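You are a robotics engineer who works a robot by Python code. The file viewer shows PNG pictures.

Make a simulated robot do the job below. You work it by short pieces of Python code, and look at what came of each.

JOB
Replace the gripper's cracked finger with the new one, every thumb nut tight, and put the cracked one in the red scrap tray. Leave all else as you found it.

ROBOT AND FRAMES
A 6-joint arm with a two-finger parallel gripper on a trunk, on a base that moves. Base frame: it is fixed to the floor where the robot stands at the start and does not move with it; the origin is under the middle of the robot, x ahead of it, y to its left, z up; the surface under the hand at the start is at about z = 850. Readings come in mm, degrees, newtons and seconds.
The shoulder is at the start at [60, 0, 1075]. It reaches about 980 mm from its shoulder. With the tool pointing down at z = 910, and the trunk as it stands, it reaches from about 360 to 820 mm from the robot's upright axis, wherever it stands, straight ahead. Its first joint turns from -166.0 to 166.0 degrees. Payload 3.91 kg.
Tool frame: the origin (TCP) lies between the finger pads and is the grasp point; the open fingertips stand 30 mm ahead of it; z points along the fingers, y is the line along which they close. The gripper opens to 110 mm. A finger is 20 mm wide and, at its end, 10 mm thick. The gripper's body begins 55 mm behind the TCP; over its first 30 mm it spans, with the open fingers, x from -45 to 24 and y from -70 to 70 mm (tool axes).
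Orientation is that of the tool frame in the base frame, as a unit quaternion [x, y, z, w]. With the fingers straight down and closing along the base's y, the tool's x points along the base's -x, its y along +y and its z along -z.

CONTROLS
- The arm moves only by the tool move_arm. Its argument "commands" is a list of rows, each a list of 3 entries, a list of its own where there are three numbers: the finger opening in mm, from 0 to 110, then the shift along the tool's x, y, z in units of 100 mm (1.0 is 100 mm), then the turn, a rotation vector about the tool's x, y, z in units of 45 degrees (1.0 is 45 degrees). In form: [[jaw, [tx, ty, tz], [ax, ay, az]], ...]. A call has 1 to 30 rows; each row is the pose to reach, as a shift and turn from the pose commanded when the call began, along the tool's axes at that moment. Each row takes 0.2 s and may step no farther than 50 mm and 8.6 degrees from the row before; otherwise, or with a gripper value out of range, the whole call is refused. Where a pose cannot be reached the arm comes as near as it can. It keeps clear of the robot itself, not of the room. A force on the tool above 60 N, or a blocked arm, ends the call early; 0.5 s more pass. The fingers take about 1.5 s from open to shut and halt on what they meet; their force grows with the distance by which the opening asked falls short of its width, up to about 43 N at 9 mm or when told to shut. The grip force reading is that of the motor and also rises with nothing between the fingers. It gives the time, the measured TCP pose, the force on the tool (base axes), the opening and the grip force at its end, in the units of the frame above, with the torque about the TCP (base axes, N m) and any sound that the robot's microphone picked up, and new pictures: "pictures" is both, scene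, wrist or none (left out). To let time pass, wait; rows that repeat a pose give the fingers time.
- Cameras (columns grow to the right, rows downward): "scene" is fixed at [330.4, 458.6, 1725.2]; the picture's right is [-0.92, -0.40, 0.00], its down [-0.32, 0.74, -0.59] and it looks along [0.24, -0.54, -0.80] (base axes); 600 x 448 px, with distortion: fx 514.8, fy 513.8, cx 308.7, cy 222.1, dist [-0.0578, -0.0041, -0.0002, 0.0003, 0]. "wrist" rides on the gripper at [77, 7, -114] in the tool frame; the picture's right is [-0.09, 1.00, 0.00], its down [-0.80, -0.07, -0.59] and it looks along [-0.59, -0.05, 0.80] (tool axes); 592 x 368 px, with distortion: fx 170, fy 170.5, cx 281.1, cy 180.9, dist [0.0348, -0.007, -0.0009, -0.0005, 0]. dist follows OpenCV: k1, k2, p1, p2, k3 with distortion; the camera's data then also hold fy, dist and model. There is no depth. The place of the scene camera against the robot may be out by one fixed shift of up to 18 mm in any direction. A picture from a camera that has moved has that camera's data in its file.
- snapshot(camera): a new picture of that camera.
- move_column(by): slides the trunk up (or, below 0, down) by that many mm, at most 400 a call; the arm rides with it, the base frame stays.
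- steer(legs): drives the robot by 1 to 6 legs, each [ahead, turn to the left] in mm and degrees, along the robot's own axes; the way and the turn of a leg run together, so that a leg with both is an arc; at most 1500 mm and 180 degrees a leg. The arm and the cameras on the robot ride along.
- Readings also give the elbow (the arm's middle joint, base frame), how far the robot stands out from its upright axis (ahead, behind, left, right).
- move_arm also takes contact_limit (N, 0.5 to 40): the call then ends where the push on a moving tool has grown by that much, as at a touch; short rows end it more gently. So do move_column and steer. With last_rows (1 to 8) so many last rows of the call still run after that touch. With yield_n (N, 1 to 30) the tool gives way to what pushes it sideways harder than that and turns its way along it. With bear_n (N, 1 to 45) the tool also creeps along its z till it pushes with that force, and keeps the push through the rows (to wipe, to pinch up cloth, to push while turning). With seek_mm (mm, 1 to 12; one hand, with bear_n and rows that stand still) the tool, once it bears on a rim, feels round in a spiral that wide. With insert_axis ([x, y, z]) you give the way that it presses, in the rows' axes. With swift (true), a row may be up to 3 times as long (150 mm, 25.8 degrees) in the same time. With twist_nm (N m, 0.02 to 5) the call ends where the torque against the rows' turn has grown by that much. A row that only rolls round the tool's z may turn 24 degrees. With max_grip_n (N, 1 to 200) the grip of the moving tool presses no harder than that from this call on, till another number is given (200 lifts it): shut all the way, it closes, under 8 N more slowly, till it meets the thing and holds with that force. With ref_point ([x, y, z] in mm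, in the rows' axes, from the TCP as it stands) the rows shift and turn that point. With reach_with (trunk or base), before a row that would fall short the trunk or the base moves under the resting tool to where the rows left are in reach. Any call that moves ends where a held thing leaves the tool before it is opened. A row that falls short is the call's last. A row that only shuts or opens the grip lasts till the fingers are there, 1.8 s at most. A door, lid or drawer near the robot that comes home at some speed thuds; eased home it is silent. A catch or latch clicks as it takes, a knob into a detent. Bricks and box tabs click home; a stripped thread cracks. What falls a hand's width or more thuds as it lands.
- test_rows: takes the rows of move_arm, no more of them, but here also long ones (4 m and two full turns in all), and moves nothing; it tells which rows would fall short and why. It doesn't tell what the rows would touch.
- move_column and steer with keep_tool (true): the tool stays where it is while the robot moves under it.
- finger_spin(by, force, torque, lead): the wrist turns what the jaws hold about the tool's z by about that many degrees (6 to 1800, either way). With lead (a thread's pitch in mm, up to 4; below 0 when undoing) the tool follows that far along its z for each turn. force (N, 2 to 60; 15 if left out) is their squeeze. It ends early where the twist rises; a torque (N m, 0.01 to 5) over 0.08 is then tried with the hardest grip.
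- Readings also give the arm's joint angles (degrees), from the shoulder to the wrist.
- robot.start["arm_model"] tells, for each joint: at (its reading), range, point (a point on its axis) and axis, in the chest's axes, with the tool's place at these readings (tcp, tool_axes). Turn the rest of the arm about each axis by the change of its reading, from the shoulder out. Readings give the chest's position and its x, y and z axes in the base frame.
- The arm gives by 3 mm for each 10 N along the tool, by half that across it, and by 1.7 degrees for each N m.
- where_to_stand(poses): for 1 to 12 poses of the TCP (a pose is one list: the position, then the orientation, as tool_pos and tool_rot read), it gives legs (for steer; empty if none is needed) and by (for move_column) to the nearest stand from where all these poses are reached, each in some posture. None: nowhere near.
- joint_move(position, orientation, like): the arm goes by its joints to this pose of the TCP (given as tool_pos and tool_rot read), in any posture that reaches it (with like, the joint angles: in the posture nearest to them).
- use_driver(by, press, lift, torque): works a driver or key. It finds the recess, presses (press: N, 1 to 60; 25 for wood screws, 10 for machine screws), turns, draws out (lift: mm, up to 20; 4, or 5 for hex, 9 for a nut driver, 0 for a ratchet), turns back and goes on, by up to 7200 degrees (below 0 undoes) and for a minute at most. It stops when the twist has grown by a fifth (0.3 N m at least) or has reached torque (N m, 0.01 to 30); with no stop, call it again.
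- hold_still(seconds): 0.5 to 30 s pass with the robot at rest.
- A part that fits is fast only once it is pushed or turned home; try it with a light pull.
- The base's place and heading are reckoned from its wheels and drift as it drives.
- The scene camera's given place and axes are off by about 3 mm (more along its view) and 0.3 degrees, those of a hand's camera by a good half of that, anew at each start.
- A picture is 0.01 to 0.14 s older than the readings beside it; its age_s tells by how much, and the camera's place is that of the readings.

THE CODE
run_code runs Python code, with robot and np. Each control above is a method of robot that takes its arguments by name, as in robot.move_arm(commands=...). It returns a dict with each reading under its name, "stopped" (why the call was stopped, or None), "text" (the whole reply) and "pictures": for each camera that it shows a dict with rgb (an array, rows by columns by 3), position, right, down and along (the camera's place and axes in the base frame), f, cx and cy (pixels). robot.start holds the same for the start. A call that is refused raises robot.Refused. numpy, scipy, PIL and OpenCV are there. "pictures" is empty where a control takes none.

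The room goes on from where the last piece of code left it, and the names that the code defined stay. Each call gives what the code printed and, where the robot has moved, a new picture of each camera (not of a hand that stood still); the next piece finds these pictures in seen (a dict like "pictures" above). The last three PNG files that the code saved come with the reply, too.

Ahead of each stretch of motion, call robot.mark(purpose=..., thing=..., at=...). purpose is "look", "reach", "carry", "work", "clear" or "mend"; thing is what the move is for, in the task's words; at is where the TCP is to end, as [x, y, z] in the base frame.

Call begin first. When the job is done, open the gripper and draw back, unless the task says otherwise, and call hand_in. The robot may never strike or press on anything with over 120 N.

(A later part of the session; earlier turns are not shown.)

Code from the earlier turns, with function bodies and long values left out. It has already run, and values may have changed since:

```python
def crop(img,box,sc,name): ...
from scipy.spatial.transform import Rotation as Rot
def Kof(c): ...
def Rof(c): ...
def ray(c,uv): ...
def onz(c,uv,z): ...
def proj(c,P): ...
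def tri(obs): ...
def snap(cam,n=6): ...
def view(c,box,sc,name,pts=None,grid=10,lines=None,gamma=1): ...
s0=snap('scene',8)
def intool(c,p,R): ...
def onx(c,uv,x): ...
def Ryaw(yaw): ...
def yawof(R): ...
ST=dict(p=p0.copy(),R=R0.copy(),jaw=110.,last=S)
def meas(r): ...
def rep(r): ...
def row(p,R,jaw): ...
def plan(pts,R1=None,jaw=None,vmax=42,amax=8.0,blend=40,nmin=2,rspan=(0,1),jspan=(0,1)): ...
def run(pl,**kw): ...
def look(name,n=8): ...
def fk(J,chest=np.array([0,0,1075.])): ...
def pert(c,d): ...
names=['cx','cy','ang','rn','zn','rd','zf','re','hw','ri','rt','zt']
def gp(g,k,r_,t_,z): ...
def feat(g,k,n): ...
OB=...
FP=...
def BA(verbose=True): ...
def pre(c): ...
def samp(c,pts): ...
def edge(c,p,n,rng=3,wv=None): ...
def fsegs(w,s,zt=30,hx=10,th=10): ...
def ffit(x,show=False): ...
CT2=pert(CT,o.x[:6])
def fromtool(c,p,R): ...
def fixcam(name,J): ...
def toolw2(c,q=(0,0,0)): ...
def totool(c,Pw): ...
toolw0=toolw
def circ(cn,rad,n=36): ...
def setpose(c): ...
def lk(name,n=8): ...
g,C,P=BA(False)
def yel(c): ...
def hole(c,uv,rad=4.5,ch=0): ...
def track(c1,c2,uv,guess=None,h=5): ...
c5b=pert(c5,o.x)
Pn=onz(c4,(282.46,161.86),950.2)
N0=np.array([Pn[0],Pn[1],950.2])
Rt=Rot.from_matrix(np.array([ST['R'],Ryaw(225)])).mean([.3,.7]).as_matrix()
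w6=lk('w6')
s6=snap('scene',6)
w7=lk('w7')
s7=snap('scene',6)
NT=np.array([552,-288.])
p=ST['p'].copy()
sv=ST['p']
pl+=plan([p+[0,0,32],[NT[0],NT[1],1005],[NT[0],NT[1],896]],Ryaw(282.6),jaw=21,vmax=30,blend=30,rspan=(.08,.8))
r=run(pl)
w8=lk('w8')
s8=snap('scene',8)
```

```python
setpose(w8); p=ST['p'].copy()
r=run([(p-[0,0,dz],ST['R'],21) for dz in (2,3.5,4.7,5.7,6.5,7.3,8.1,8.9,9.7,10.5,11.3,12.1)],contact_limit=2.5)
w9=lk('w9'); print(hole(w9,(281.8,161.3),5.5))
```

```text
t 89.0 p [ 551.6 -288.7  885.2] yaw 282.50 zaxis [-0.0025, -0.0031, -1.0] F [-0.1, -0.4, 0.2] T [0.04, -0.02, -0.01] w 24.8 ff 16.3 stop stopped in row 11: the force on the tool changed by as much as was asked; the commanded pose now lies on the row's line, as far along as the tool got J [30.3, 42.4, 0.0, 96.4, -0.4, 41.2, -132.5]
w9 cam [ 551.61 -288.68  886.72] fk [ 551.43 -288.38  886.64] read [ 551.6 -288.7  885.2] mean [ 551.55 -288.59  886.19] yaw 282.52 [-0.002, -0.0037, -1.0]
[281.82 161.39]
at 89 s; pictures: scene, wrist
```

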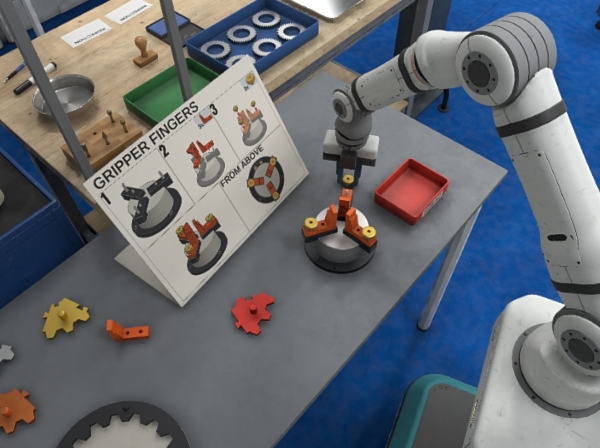

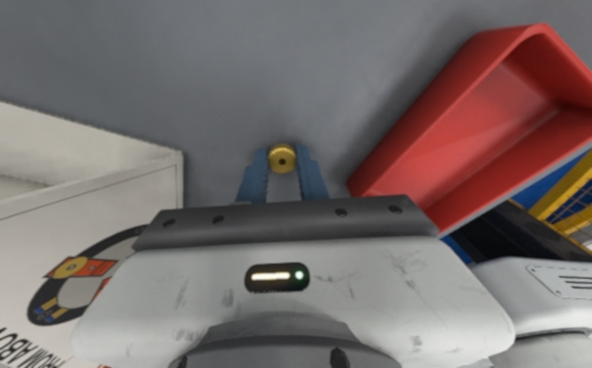

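```python
setpose(w9); p=ST['p'].copy(); NUTP=p.copy()
robot.mark(purpose='clear',thing="thumb nut",at=(p+[0,0,30]).tolist())
r=run([(p,ST['R'],38)])
w10=lk('w10'); print(hole(w10,(281.8,161.3),5.5))
G0=gp(g,0,32,0,0)+[.5,0,0]
robot.mark(purpose='reach',thing="cracked finger",at=[G0[0],G0[1],957])
r=run(plan([[p[0],p[1],1012],[G0[0],G0[1],1012],[G0[0],G0[1],984]],Ryaw(282.6),jaw=38,vmax=35,blend=45))
w11=lk('w11',12); s11=snap('scene',8)
view(w11,(215,75,355,205),8,'a.png',pts=proj(w11,[feat(g,k,n) for k in range(3) for n in('dow','e+','e-','to+','to-')]+[gp(g,0,64.3,0,945)]))
view(s11,(315,145,385,225),13,'b.png')
```

```text
t 89.8 p [ 552.5 -287.2  886.1] yaw 282.50 zaxis [-0.0025, -0.0031, -1.0] F [-0.4, -0.3, -0.9] T [-0.01, 0.01, 0.02] w 38.2 ff 0.1 stop None J [30.2, 42.5, 0.0, 96.3, -0.4, 41.3, -132.4]
w10 cam [ 553.69 -288.69  886.59] fk [ 552.03 -287.58  886.12] read [ 552.5 -287.2  886.1] mean [ 552.74 -287.83  886.27] yaw 282.50 [-0.0023, -0.0036, -1.0]
[282.46 161.16]
t 92.3 p [ 512.6 -160.1  985.3] yaw 282.50 zaxis [-0.0044, 0.0009, -1.0] F [0.2, -0.6, 0.9] T [0.05, -0.01, 0.03] w 38.2 ff 0.0 stop None J [19.4, 23.6, 0.0, 111.9, 0.1, 44.8, -122.0]
w11 cam [ 513.73 -160.45  984.24] fk [ 512.79 -159.29  984.22] read [ 512.6 -160.1  985.3] mean [ 513.04 -159.95  984.59] yaw 282.52 [-0.004, 0.0017, -1.0]
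at 92 s; pictures: scene, wrist, a.png, b.png
```

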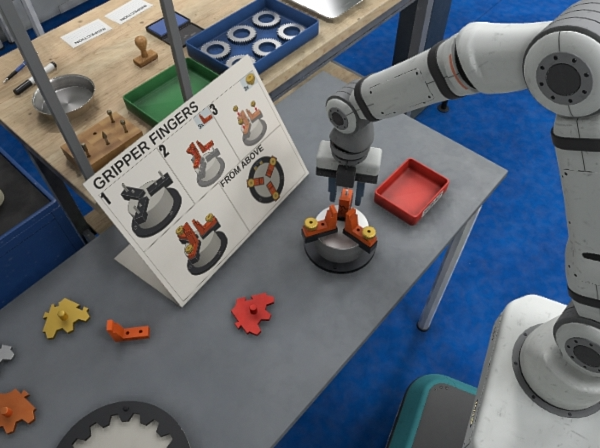

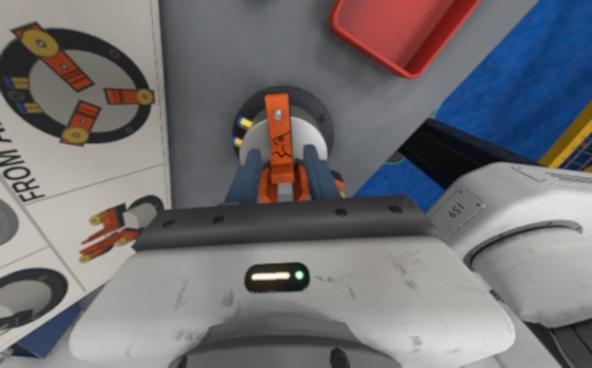

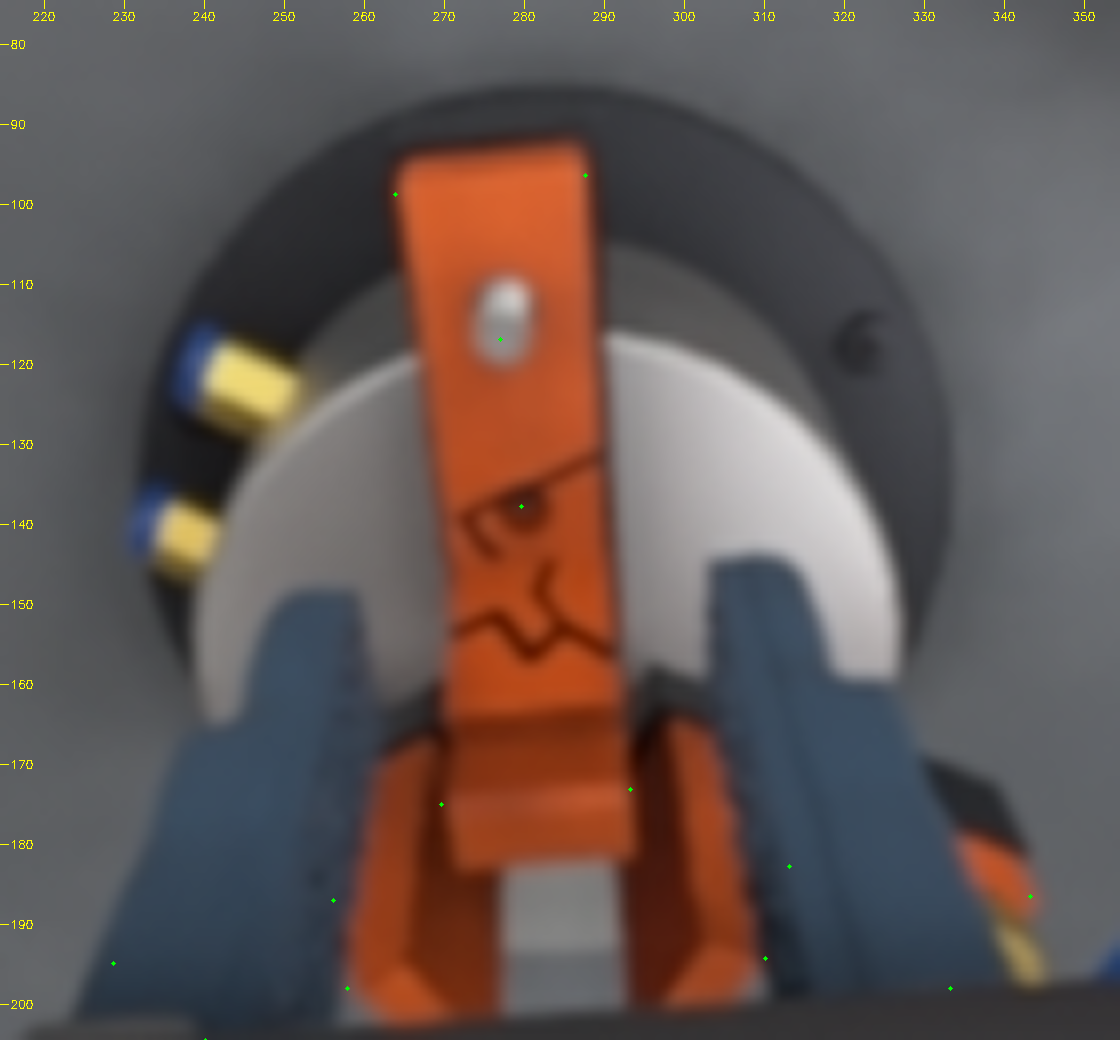

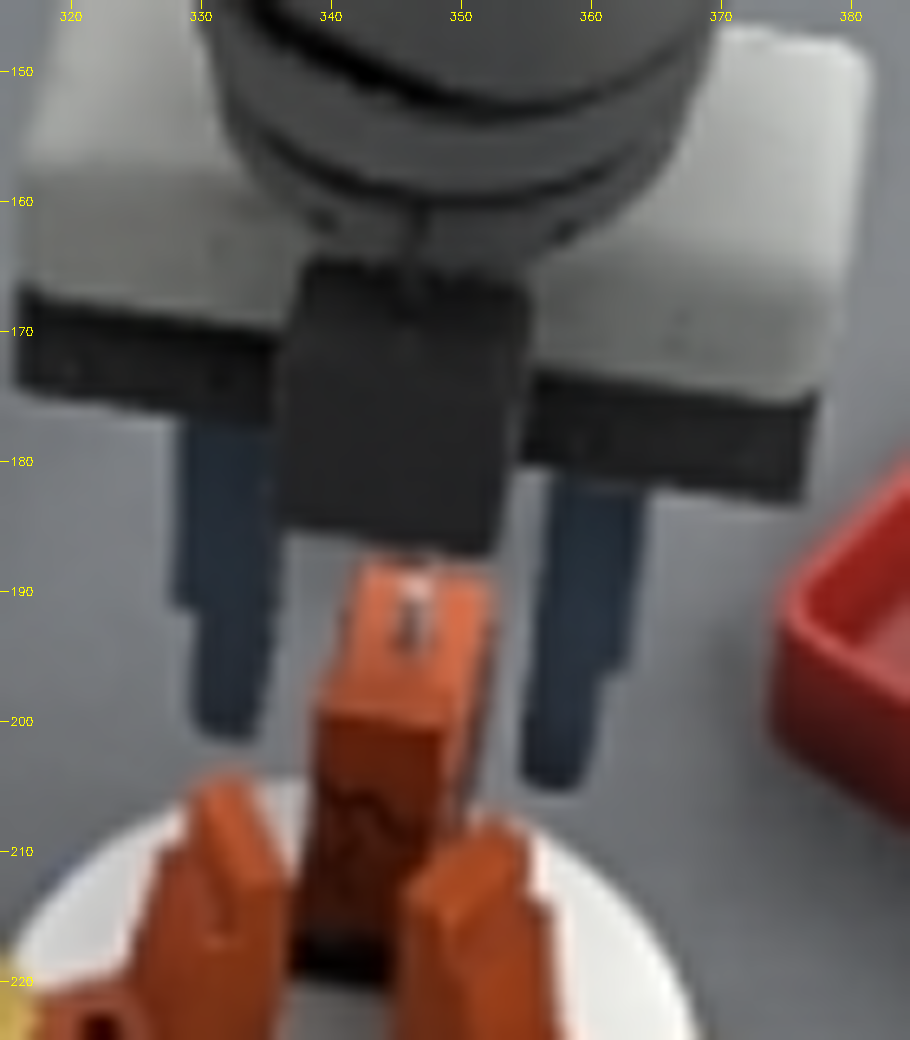

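```python
OB['w2'][:3]=[(0,'nut',281.47,145.61),(2,'nut',391.54,140.66),(2,'dow',361.2,145.14)]
OB['w3']=[(0,'nut',279.84,160.92),(2,'nut',410.35,154.51),(2,'dow',372.2,158.2)]
OB['w4']=[(0,'nut',282.46,161.86),(2,'nut',413.46,155.63),(2,'dow',374.95,158.9)]
OB['w11']=[(0,'dow',279.9,137.9),(0,'ti+',271.3,183.7),(0,'ti-',294.2,181.8),(0,'to+',270.2,174),(0,'to-',293.5,172.2)]
FP['t4'][1].pop('w1')
toolw=toolw2; g,C,P=BA(False); toolw=toolw0
print(dict(zip(names,g.round(2).tolist())))
def toG(Pw,k):
    a=np.radians(g[2]+120*k); d=Pw[:2]-g[:2]; return np.array([d@[np.cos(a),np.sin(a)],d@[-np.sin(a),np.cos(a)],Pw[2]])
def onside(c,uv,k,t):
    a=np.radians(g[2]+120*k); n=np.array([-np.sin(a),np.cos(a),0]); o=gp(g,k,0,t,0); d=ray(c,uv); return toG(c['position']+d*((o-c['position'])@n)/(d@n),k)
for uv in[(406.5,124.3),(413.5,129.5),(339.7,157.2),(357.8,156.5),(363.5,176),(368.3,183.5),(359,189.5)]: print(uv,onside(C['w3'],uv,2,10))
c=C['w11']
for s in(1,-1):
    print([toG(onz(c,edge(c,proj(c,gp(g,0,rr,10*s,933.5))[0],np.array([s*1.,0]),3,[1,-.5,-.5])[0],933.5),0)[1].round(2).item() for rr in(76,72,68,64,60,52,48,44,40,36)])
print('stud top',[toG(onz(c,(277.4,116.6),z),0) for z in(943,945,947)],'base',toG(onz(c,(277.5,112),933.5),0))
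print('tcp',toG(toolw2(c),0),yawof(Rof(c).T@Rof(CT2)))
print(tri([(c,(277.4,116.6)),(C['s'],(346.6,190.1))]))
```

```text
{'cx': 506.98, 'cy': -128.84, 'ang': 282.63, 'rn': 64.34, 'zn': 950.49, 'rd': 40.34, 'zf': 932.96, 're': 77.0, 'hw': 10.42, 'ri': 14.71, 'rt': 23.94, 'zt': 973.07}
(406.5, 124.3) [ 78.45  10.   921.88]
(413.5, 129.5) [ 77.48  10.   933.91]
(339.7, 157.2) [ 14.44  10.   920.37]
(357.8, 156.5) [ 29.01  10.   933.52]
(363.5, 176) [ 23.32  10.   962.15]
(368.3, 183.5) [ 23.09  10.   972.45]
(359, 189.5) [ 14.81  10.   974.55]
[10.44, 10.44, 10.27, 10.28, 10.19, 10.19, 10.2, 10.2, 10.5, 10.41]
[-10.52, -10.53, -10.54, -10.46, -10.37, -10.29, -10.19, -10.3, -10.2, -10.3]
stud top [array([ 63.97,  -0.  , 943.  ]), array([ 64.55,  -0.09, 945.  ]), array([ 65.12,  -0.17, 947.  ])] base [ 65.27  -0.12 933.5 ]
tcp [ 31.8   -0.75 984.55] 282.4935973961444
(array([ 521.19, -191.61,  944.37]), [array([-0.24,  0.03]), array([0.1 , 0.02])])
at 92 s; pictures: none, as the robot has not moved
```

```python
setpose(C['w11'])
r=run(plan([gp(g,0,32,0,955.5)],Ryaw(282.65),jaw=30,vmax=12))
w12=lk('w12',12)
def sides(c,z,rs,frame):
    out=[]
    for rr in rs:
        t=[]
        for s in(1,-1):
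            e=edge(c,proj(c,frame(rr,10.3*s,z))[0],np.array([-s*-1.,0]),3,[1,-.5,-.5])[0]; t.append(totool(c,onz(c,e,z)))
        out.append(np.r_[(t[0]+t[1])/2,np.linalg.norm(t[0]-t[1])])
    return np.array(out)
print(sides(w12,933.5,(76,72,68,64,60,52,48,44,40,36),lambda a,b,z:gp(g,0,a,b,z)))
view(w12,(215,75,355,205),8,'a.png',pts=proj(w12,[feat(g,k,n) for k in range(3) for n in('dow','e+','e-','to+','to-')]+[gp(g,0,64.3,0,945)]))
```

```text
t 93.5 p [ 516.6 -159.6  955.9] yaw 282.98 zaxis [0.0022, 0.0059, -1.0] F [-0.3, -0.8, 0.3] T [-0.04, -0.01, 0.03] w 30.0 ff 0.0 stop None J [19.6, 26.4, 0.0, 112.7, 0.6, 40.8, -123.1]
w12 cam [ 515.75 -162.    957.3 ] fk [ 515.35 -160.76  956.78] read [ 516.6 -159.6  955.9] mean [ 515.9  -160.79  956.66] yaw 283.00 [0.0031, 0.0053, -1.0]
[[43.    1.73 22.96 20.9 ]
 [39.    1.7  22.98 20.6 ]
 [35.    1.66 23.   20.6 ]
 [30.99  1.67 23.02 20.84]
 [26.99  1.68 23.03 20.6 ]
 [19.    1.53 23.07 20.6 ]
 [15.    1.49 23.09 20.43]
 [11.    1.5  23.11 20.86]
 [ 7.01  1.3  23.12 20.87]
 [ 3.    1.39 23.14 20.6 ]]
at 94 s; pictures: scene, wrist, a.png
```

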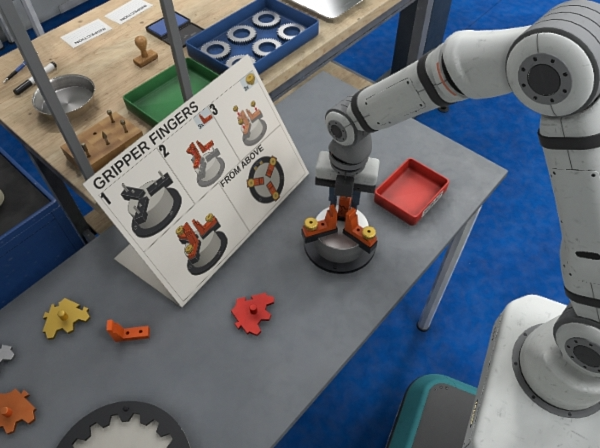

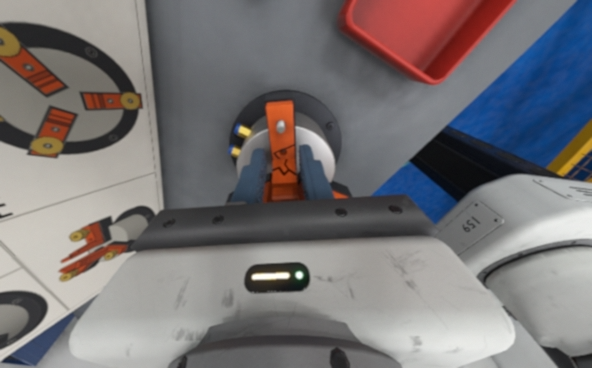

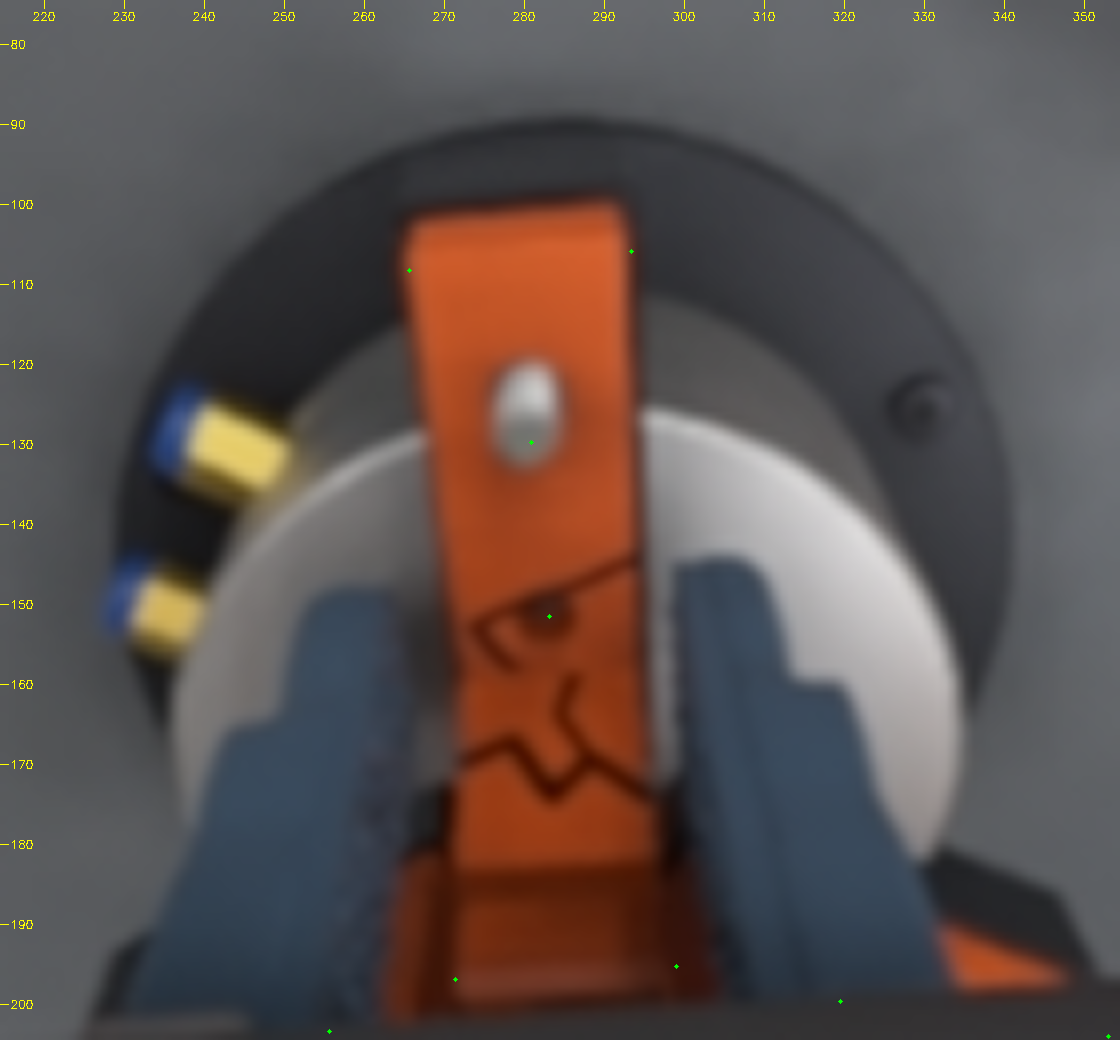

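```python
def rel(dp,drot=(0,0,0)): return ST['p']+ST['R']@np.array(dp,float),ST['R']@Rot.from_rotvec(np.radians(drot)).as_matrix()
setpose(w12)
p,R=rel([0,1.0,0],[0,0,.3])
r=run([(p,R,26),(p,R,13)])
w13=lk('w13',12)
print(sides(w13,933.5,(76,72,68,64,60,52,48,44),lambda a,b,z:gp(g,0,a,b,z)))
view(w13,(215,75,355,205),8,'a.png',pts=proj(w13,[feat(g,k,n) for k in range(3) for n in('dow','e+','e-','to+','to-')]+[gp(g,0,64.3,0,945)]))
```

```text
t 94.8 p [ 513.9 -160.   958.3] yaw 282.50 zaxis [0.005, 0.0062, -1.0] F [1.6, -0.8, 0.9] T [-0.02, -0.03, 0.02] w 19.8 ff 26.3 stop None J [19.6, 26.2, 0.0, 112.9, 0.6, 40.8, -122.6]
w13 cam [ 514.8  -160.57  958.01] fk [ 514.22 -160.35  957.52] read [ 513.9 -160.   958.3] mean [ 514.31 -160.31  957.94] yaw 282.50 [0.0041, 0.0058, -1.0]
[[43.83 -0.04 24.23 20.83]
 [39.83  0.   24.25 20.91]
 [35.83  0.05 24.27 20.52]
 [31.82  0.09 24.29 20.6 ]
 [27.81  0.22 24.31 20.36]
 [19.83  0.1  24.35 20.43]
 [15.83  0.07 24.37 20.52]
 [11.83  0.11 24.38 20.6 ]]
at 95 s; pictures: scene, wrist, a.png
```

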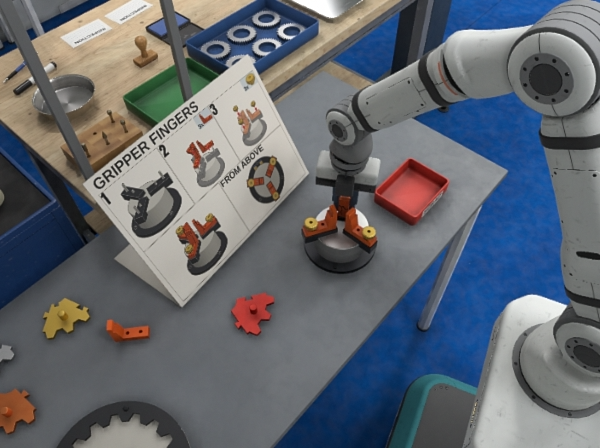

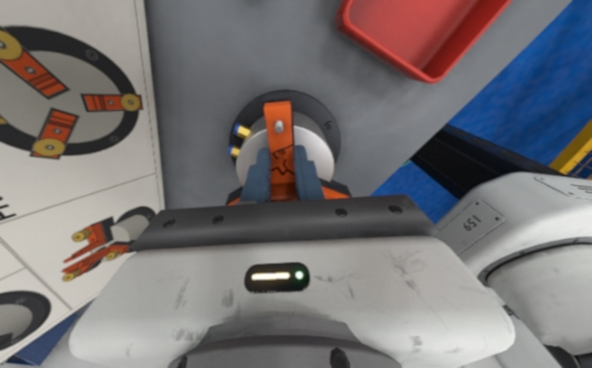

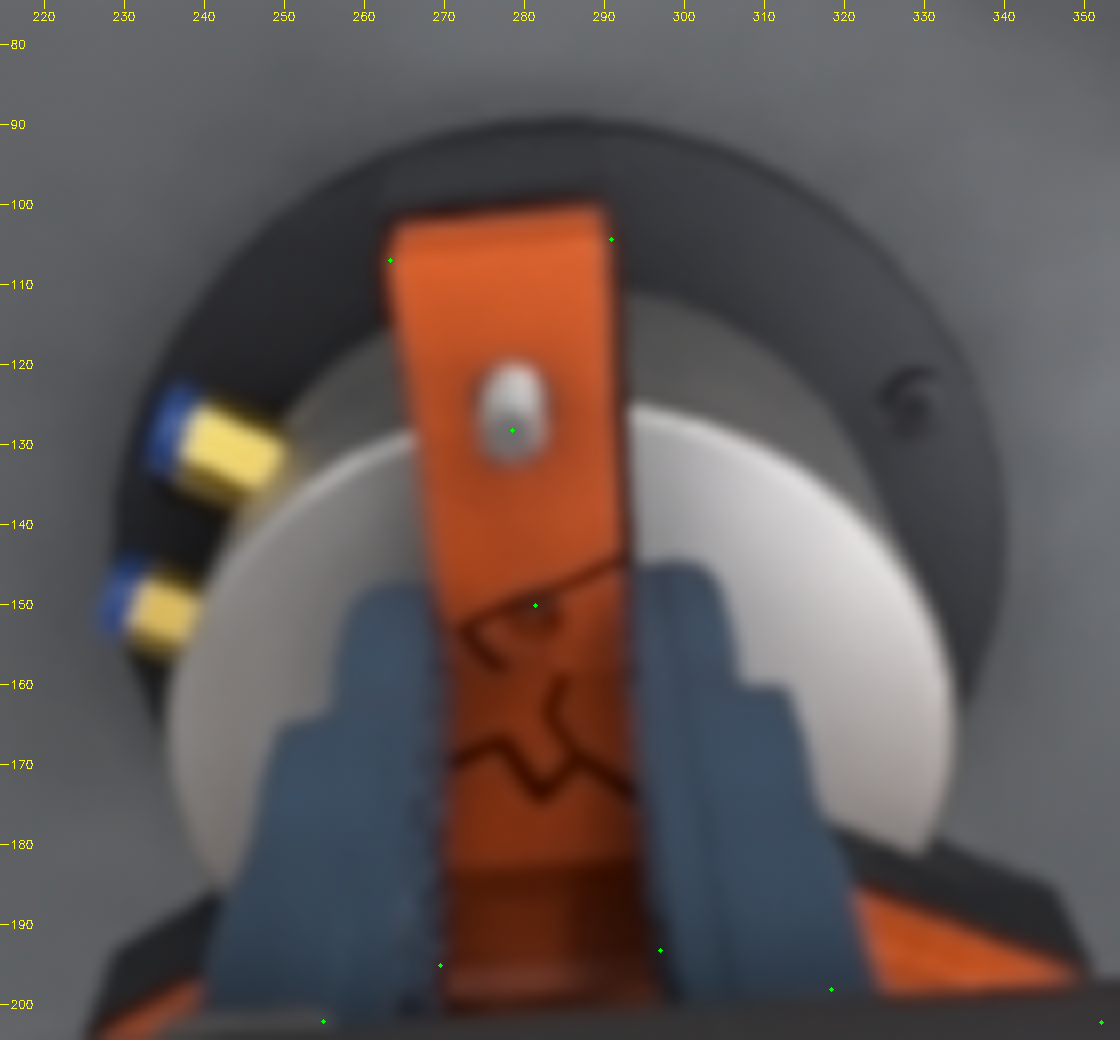

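```python
setpose(w13); p=ST['p'].copy()
robot.mark(purpose='carry',thing="cracked finger",at=[405,-297,890])
r=run([(p+[0,0,dz],ST['R'],13) for dz in(2,6,11,16,21,26,30)],contact_limit=15)
w14=lk('w14',12); s14=snap('scene',8)
view(w14,(215,75,355,205),8,'a.png')
view(s14,(315,155,385,235),13,'b.png')
print(P)
```

```text
t 96.6 p [ 514.8 -160.6  987.1] yaw 282.50 zaxis [0.005, 0.0062, -1.0] F [0.1, -0.2, -0.4] T [0.01, 0.03, -0.01] w 19.8 ff 25.5 stop None J [19.5, 23.4, 0.0, 111.7, 0.6, 44.8, -122.4]
w14 cam [ 514.58 -159.01  987.82] fk [ 514.68 -159.51  986.91] read [ 514.8 -160.6  987.1] mean [ 514.69 -159.71  987.28] yaw 282.51 [0.0051, 0.0062, -1.0]
{'t1': array([ 439.36, -388.49,  884.29]), 't2': array([ 340.33, -358.4 ,  884.29]), 't3': array([ 378.85, -230.93,  883.66]), 't4': array([ 478.58, -260.15,  884.55]), 'card': array([ 642.6 , -278.51,  852.89]), 'nh': array([767.91, 210.93, 860.96]), 'tc': array([ 220.79, -475.97,  852.1 ])}
at 97 s; pictures: scene, wrist, a.png, b.png
```

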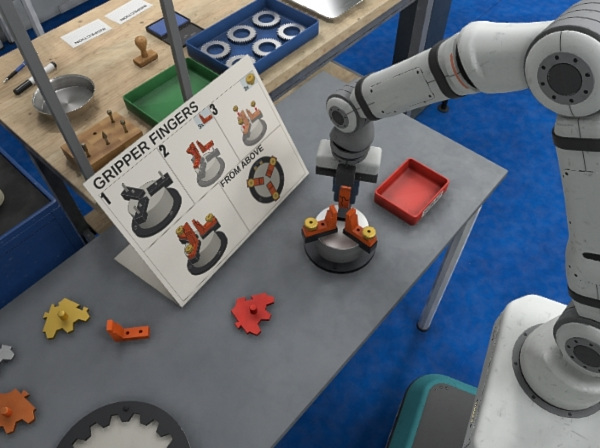

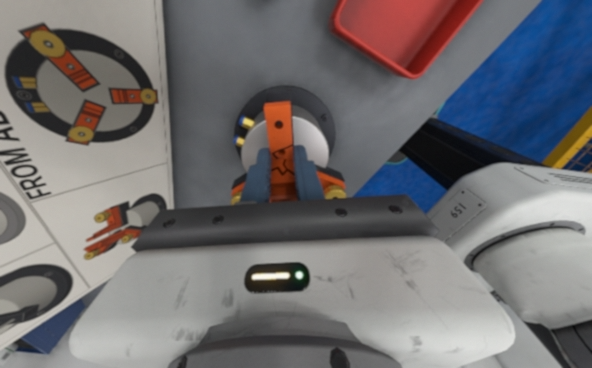

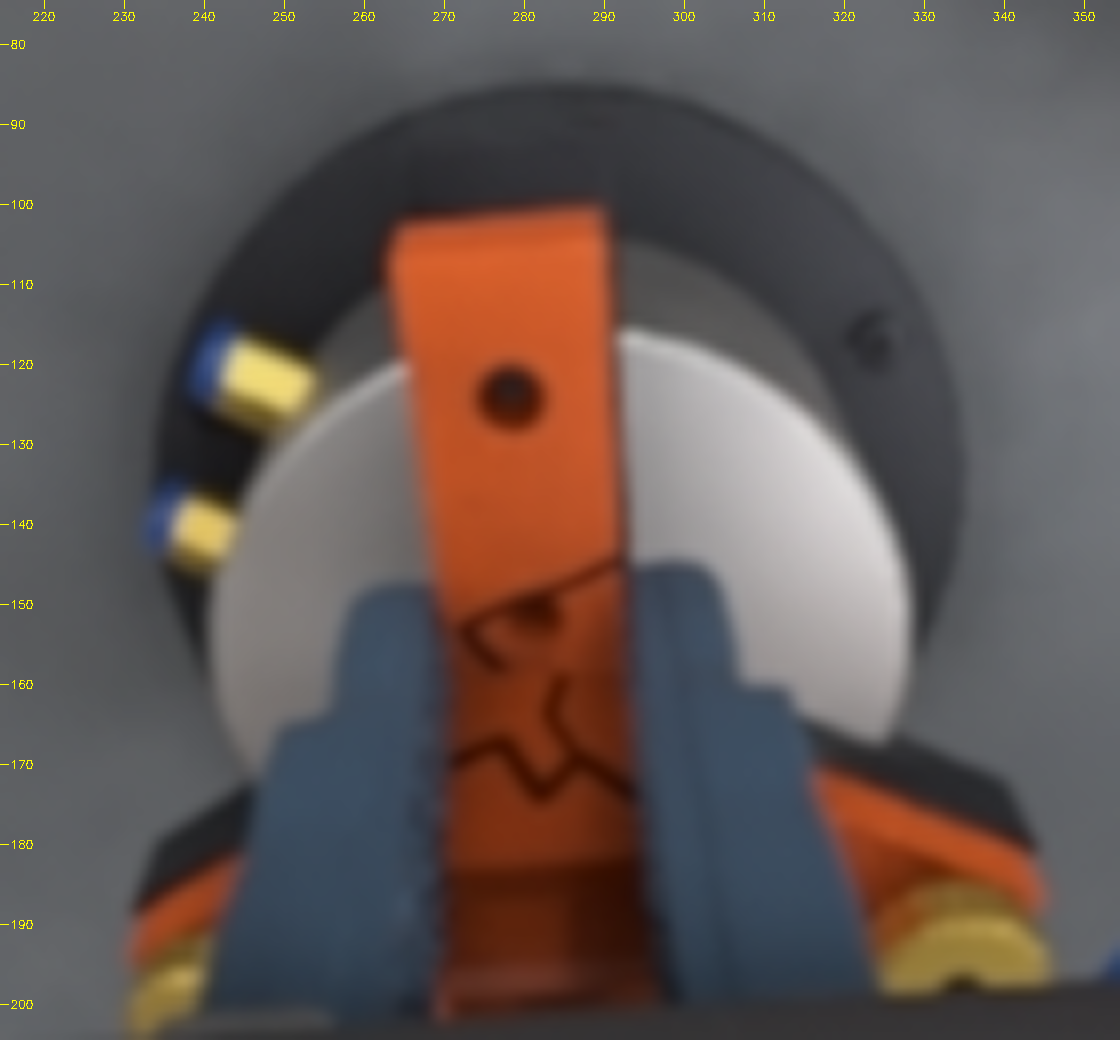

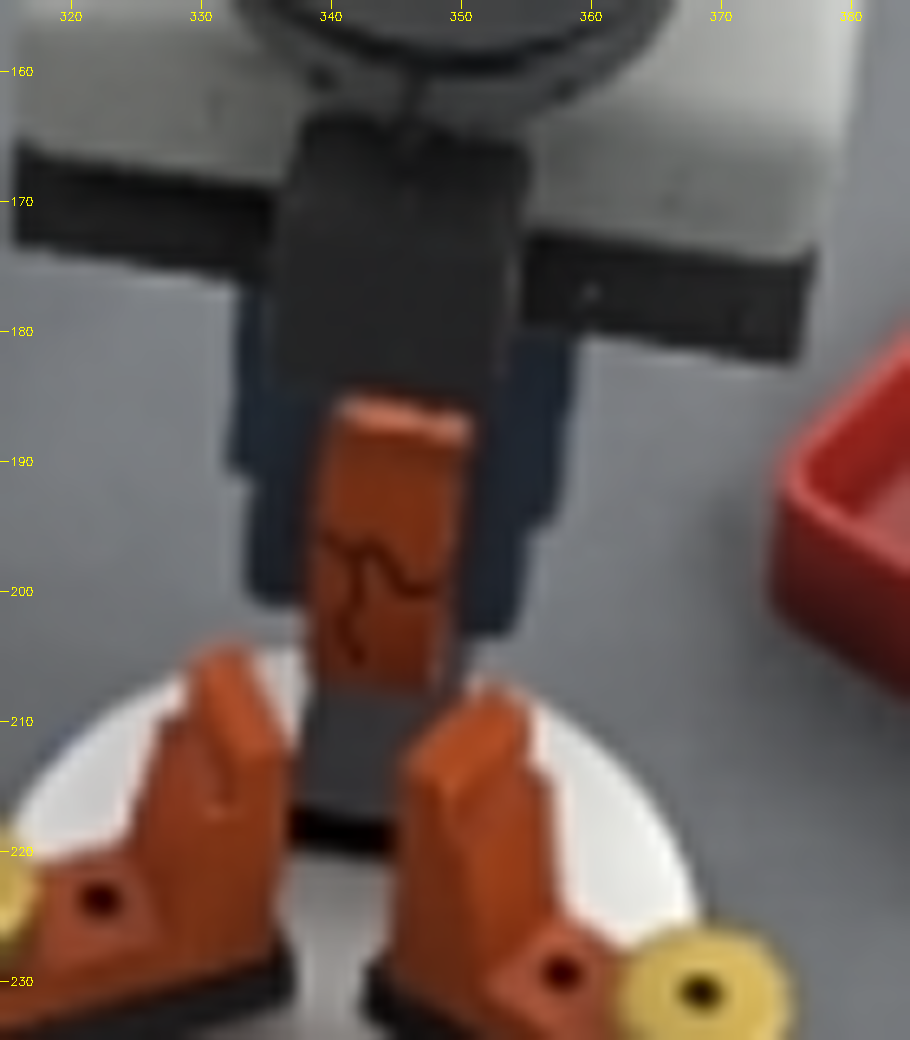

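```python
setpose(w14); p=ST['p'].copy()
robot.mark(purpose='carry',thing="cracked finger",at=[413,-296,888])
r=run(plan([p+[-10,-25,14],[413.3,-296.1,990],[413.3,-296.1,895]],Ryaw(253.2),jaw=13,vmax=35,blend=40,rspan=(.05,.8)))
w15=lk('w15',4); setpose(w15); p=ST['p'].copy()
r=run([(p-[0,0,dz],ST['R'],13) for dz in (2,3.5,4.7,5.7,6.7,7.7,8.7,9.7,10.7,11.7)],contact_limit=3)
w16=lk('w16',4); s16=snap('scene',12)
view(s16,(315,165,385,235),14,'a.png')
view(s16,(360,130,470,235),9,'b.png')
```

```text
t 99.1 p [ 413.8 -298.5  893.6] yaw 253.17 zaxis [-0.0028, 0.0004, -1.0] F [-0.4, 0.9, -0.4] T [0.04, -0.03, -0.02] w 19.8 ff 26.1 stop None J [40.0, 31.4, 0.0, 117.8, -0.1, 30.9, -113.1]
w15 cam [ 413.71 -298.57  894.6 ] fk [ 413.91 -297.32  893.49] read [ 413.8 -298.5  893.6] mean [ 413.81 -298.13  893.89] yaw 253.18 [-0.0017, -0.0002, -1.0]
t 100.6 p [ 413.2 -296.   888.6] yaw 253.17 zaxis [-0.0028, 0.0004, -1.0] F [-0.3, -0.6, 0.3] T [0.02, -0.01, 0.0] w 19.8 ff 25.8 stop stopped in row 5: the force on the tool changed by as much as was asked; the commanded pose now lies on the row's line, as far along as the tool got J [40.0, 31.8, 0.0, 118.0, -0.1, 30.3, -113.2]
w16 cam [ 412.66 -297.74  890.35] fk [ 413.22 -296.74  889.49] read [ 413.2 -296.   888.6] mean [ 413.03 -296.83  889.48] yaw 253.19 [-0.0021, 0.0003, -1.0]
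at 101 s; pictures: scene, wrist, a.png, b.png
```

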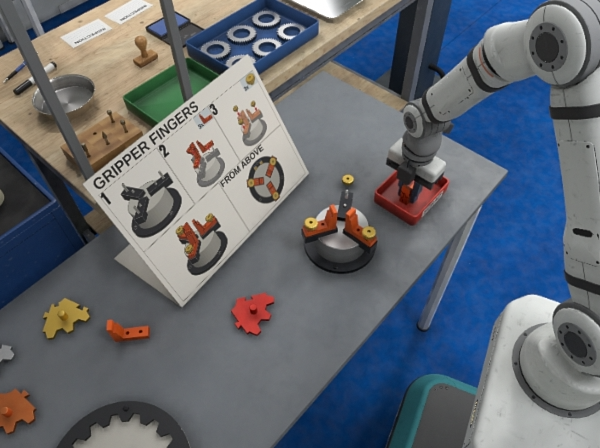

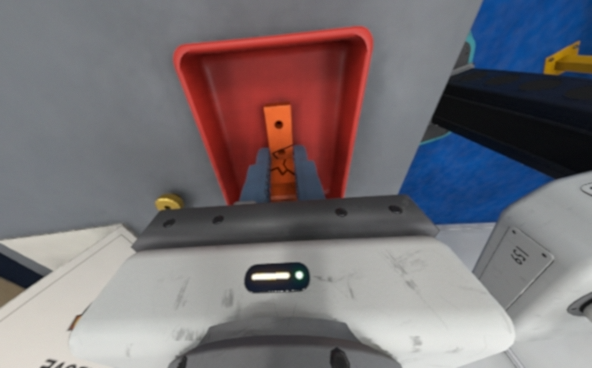

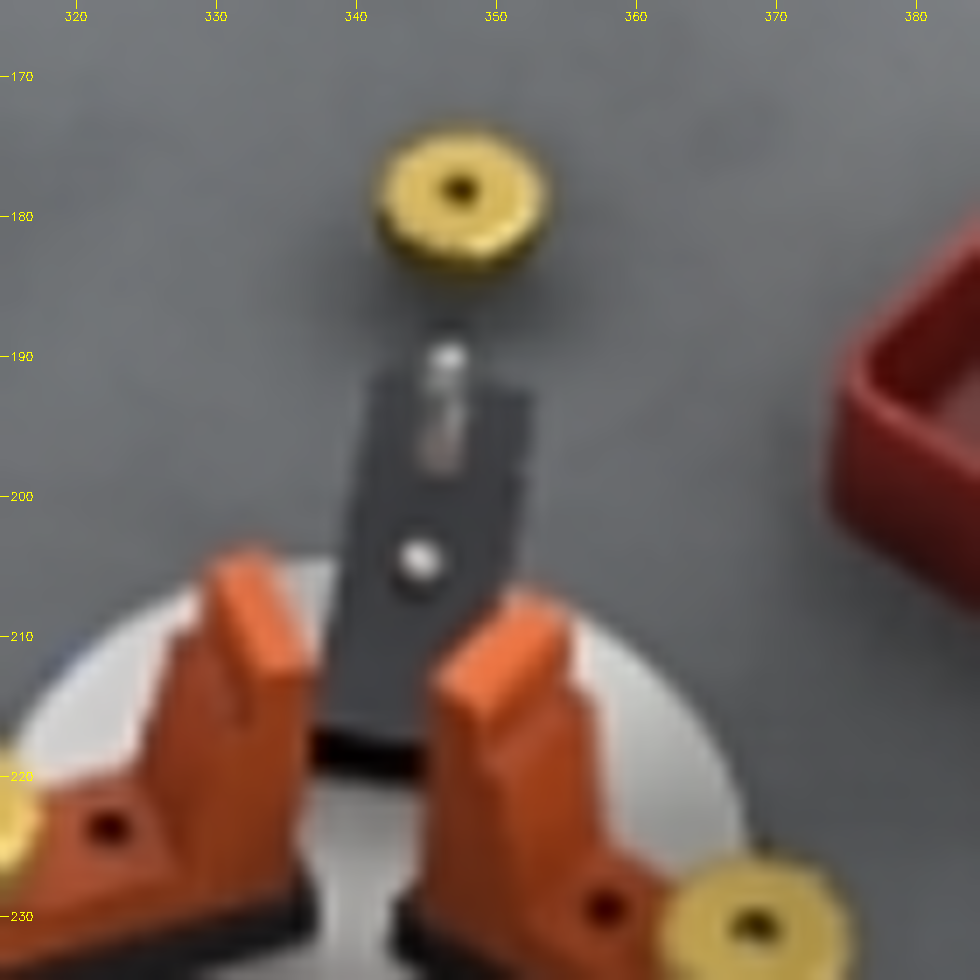

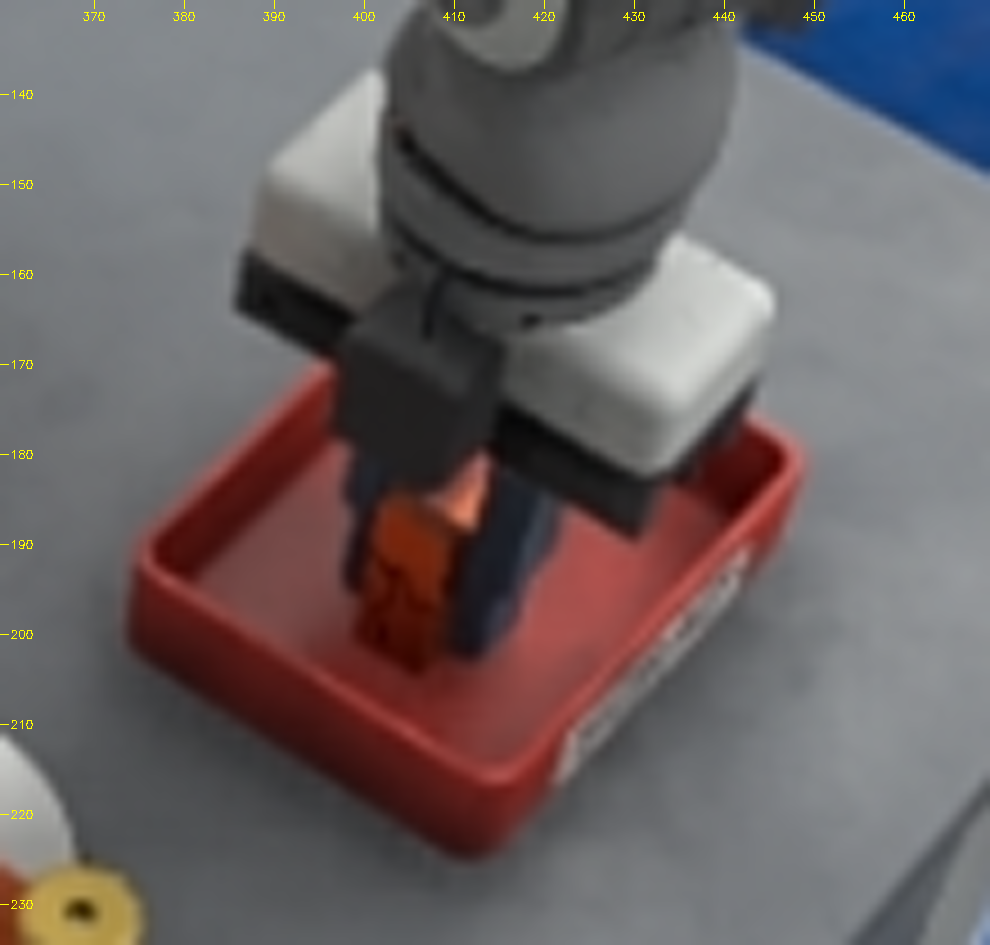

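```python
SC=C['s']
h2=onz(SC,hole(s0,(140.2,331),3.2),862); h1=onz(SC,hole(s0,(127.1,332.5),3.2),862)
u=(h2-h1)/np.linalg.norm(h2-h1); ny=np.degrees(np.arctan2(u[1],u[0]))%360
GN=h2-32*u; print(h1,h2,np.linalg.norm(h2-h1),ny,GN)
bl=onz(SC,(182,307),850); bk=onz(SC,(114,259),850); br=onz(SC,(309,173),850); print(bl,bk,br)
for z in(1075,1100,1125,1150): print(z,onz(SC,(83,184),z),onz(SC,(247.5,54),z))
setpose(w16)
print(robot.test_rows(commands=[row(np.array(q),Ryaw(y),38) for q,y in[([413,-296,1030],253),([560,130,1030],220),([GN[0],GN[1],1000],ny),([GN[0],GN[1],950],ny),([GN[0],GN[1],915],ny),([GN[0],GN[1],884],ny)]])['text'])
```

```text
[787.83 223.9  862.  ] [767.35 211.39 862.  ] 24.00273634901005 211.40007217879415 [794.66 228.06 862.  ]
[728.04 132.89 850.  ] [915.22  96.31 850.  ] [ 643.2  -281.31  850.  ]
1075 [ 907.67   82.77 1075.  ] [ 819.7  -355.88 1075.  ]
1100 [ 885.63   96.68 1100.  ] [ 800.98 -325.42 1100.  ]
1125 [ 863.59  110.59 1125.  ] [ 782.26 -294.97 1125.  ]
1150 [ 841.56  124.5  1150.  ] [ 763.54 -264.51 1150.  ]
would fall short: row 3 (row 3: the arm is stretched; short by 5.0 mm and 0.0 degrees; another posture of the arm reaches the last pose; with reach_with the robot looks for a place from which the rows are in reach)
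at 101 s; pictures: scene, wrist
```

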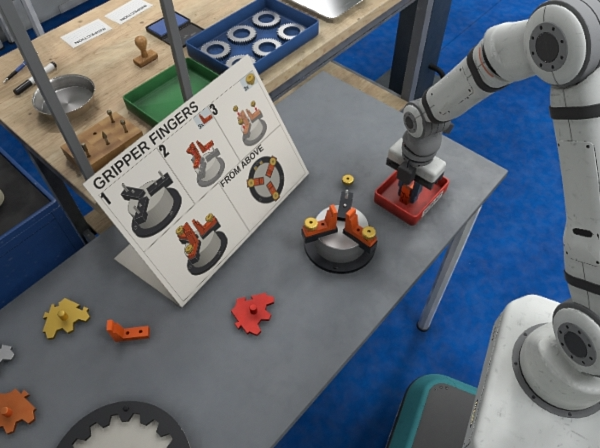

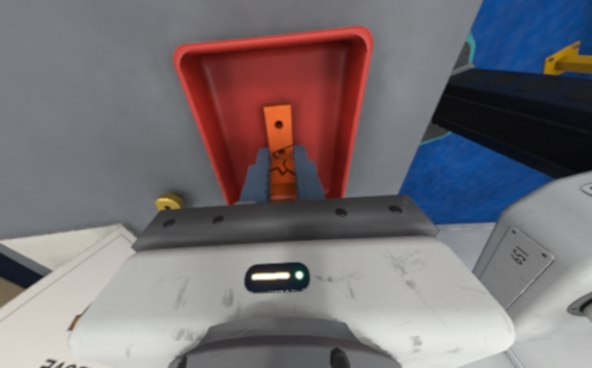

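```python
p=ST['p'].copy()
robot.mark(purpose='clear',thing="cracked finger",at=(p+[0,0,60]).tolist())
r=run([(p,ST['R'],36)])
GN=h2-30.5*u; A=GN+8*u
robot.mark(purpose='reach',thing="new finger",at=[GN[0],GN[1],885])
pl=plan([[p[0],p[1],1040],[620,190,1030],[A[0],A[1],940]],Ryaw(ny),jaw=36,vmax=47,blend=75,rspan=(.12,.9))
print(len(pl),robot.test_rows(commands=[row(*q) for q in pl])['text'])
r=run(pl)
w17=lk('w17',12); s17=snap('scene',6)
view(w17,(215,75,355,205),8,'a.png',pts=proj(w17,[h1,h2]))
```

```text
t 101.1 p [ 413.3 -296.   888.3] yaw 253.17 zaxis [-0.0028, 0.0004, -1.0] F [0.6, 0.3, 0.4] T [0.0, 0.02, 0.02] w 35.7 ff 0.1 stop None J [40.0, 31.8, 0.0, 118.0, 0.0, 30.2, -113.2]
20 every row is in reach
t 105.6 p [784.4 223.3 939.3] yaw 211.43 zaxis [0.0041, -0.0072, -1.0] F [-0.9, -0.6, -0.5] T [-0.03, 0.0, 0.0] w 35.7 ff 0.1 stop None J [-17.2, 69.2, 0.0, 32.5, -0.5, 78.2, -14.1]
w17 cam [783.9  221.86 939.28] fk [784.39 222.28 938.99] read [784.4 223.3 939.3] mean [784.23 222.48 939.19] yaw 211.39 [0.004, -0.0076, -1.0]
at 106 s; pictures: scene, wrist, a.png
```

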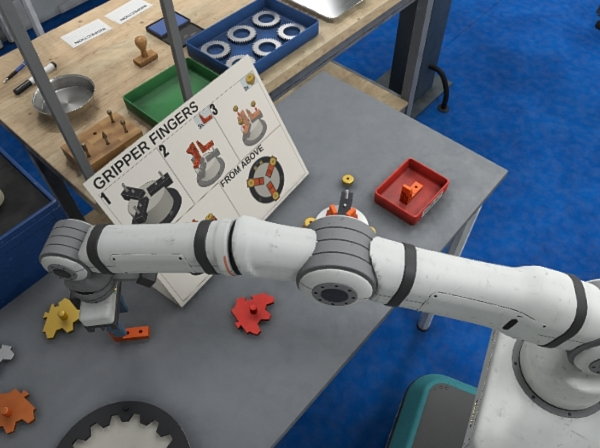

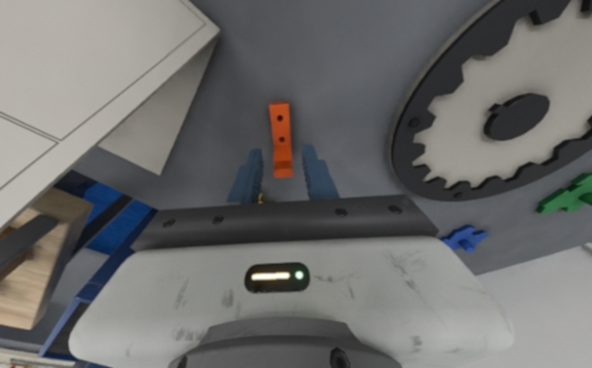

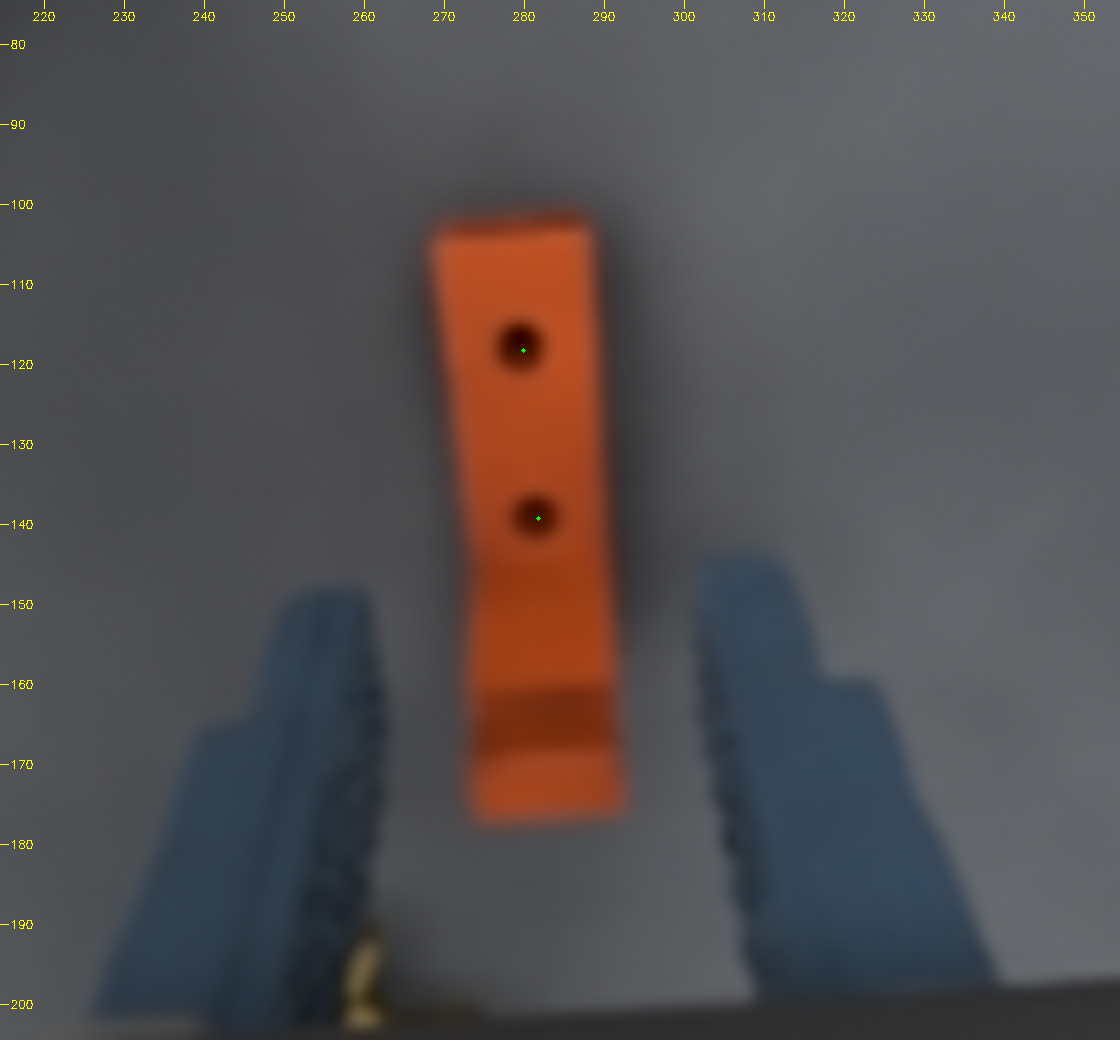

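```python
setpose(w17)
h2=onz(w17,hole(w17,(279.5,117.7),5),862); h1=onz(w17,hole(w17,(281.4,139),5),862)
u=(h2-h1)/np.linalg.norm(h2-h1); ny2=np.degrees(np.arctan2(u[1],u[0]))%360; print(h1,h2,np.linalg.norm(h2-h1),ny2)
GN=h2-31*u
r=run(plan([[GN[0],GN[1],885]],Ryaw((ny+ny2)/2),jaw=30,vmax=20))
w18=lk('w18',12)
def nf(a,b,z): q=h2+(a-64.3)*u+b*np.array([-u[1],u[0],0]); q[2]=z; return q
print(sides(w18,862,(76,72,68,64,60,52,48,44),nf))
print(hole(w18,proj(w18,h2)[0],6.5),hole(w14,(278.4,124.3),6.5))
view(w18,(215,75,355,205),8,'a.png',pts=proj(w18,[h1,h2]))
```

```text
[787.79 223.3  862.  ] [767.08 210.63 862.  ] 24.27672491854802 211.4450365720417
t 106.9 p [795.1 228.5 884.4] yaw 211.47 zaxis [0.0019, 0.0005, -1.0] F [-0.4, -0.5, -1.0] T [0.01, 0.01, -0.01] w 29.6 ff 0.0 stop None J [-17.3, 78.0, 0.0, 22.7, 0.0, 79.2, -14.1]
w18 cam [796.64 227.62 884.59] fk [795.3  228.9  884.94] read [795.1 228.5 884.4] mean [795.68 228.34 884.64] yaw 211.42 [0.0018, 0.0003, -1.0]
[[45.45 -1.   22.57 20.46]
 [41.44 -0.97 22.58 20.53]
 [37.44 -0.99 22.58 20.53]
 [33.44 -0.96 22.59 20.45]
 [29.44 -0.94 22.6  20.37]
 [21.44 -0.92 22.61 20.44]
 [17.44 -0.93 22.62 20.44]
 [13.46 -1.11 22.62 20.44]]
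[276.71 122.33] [278.33 124.12]
at 107 s; pictures: scene, wrist, a.png
```

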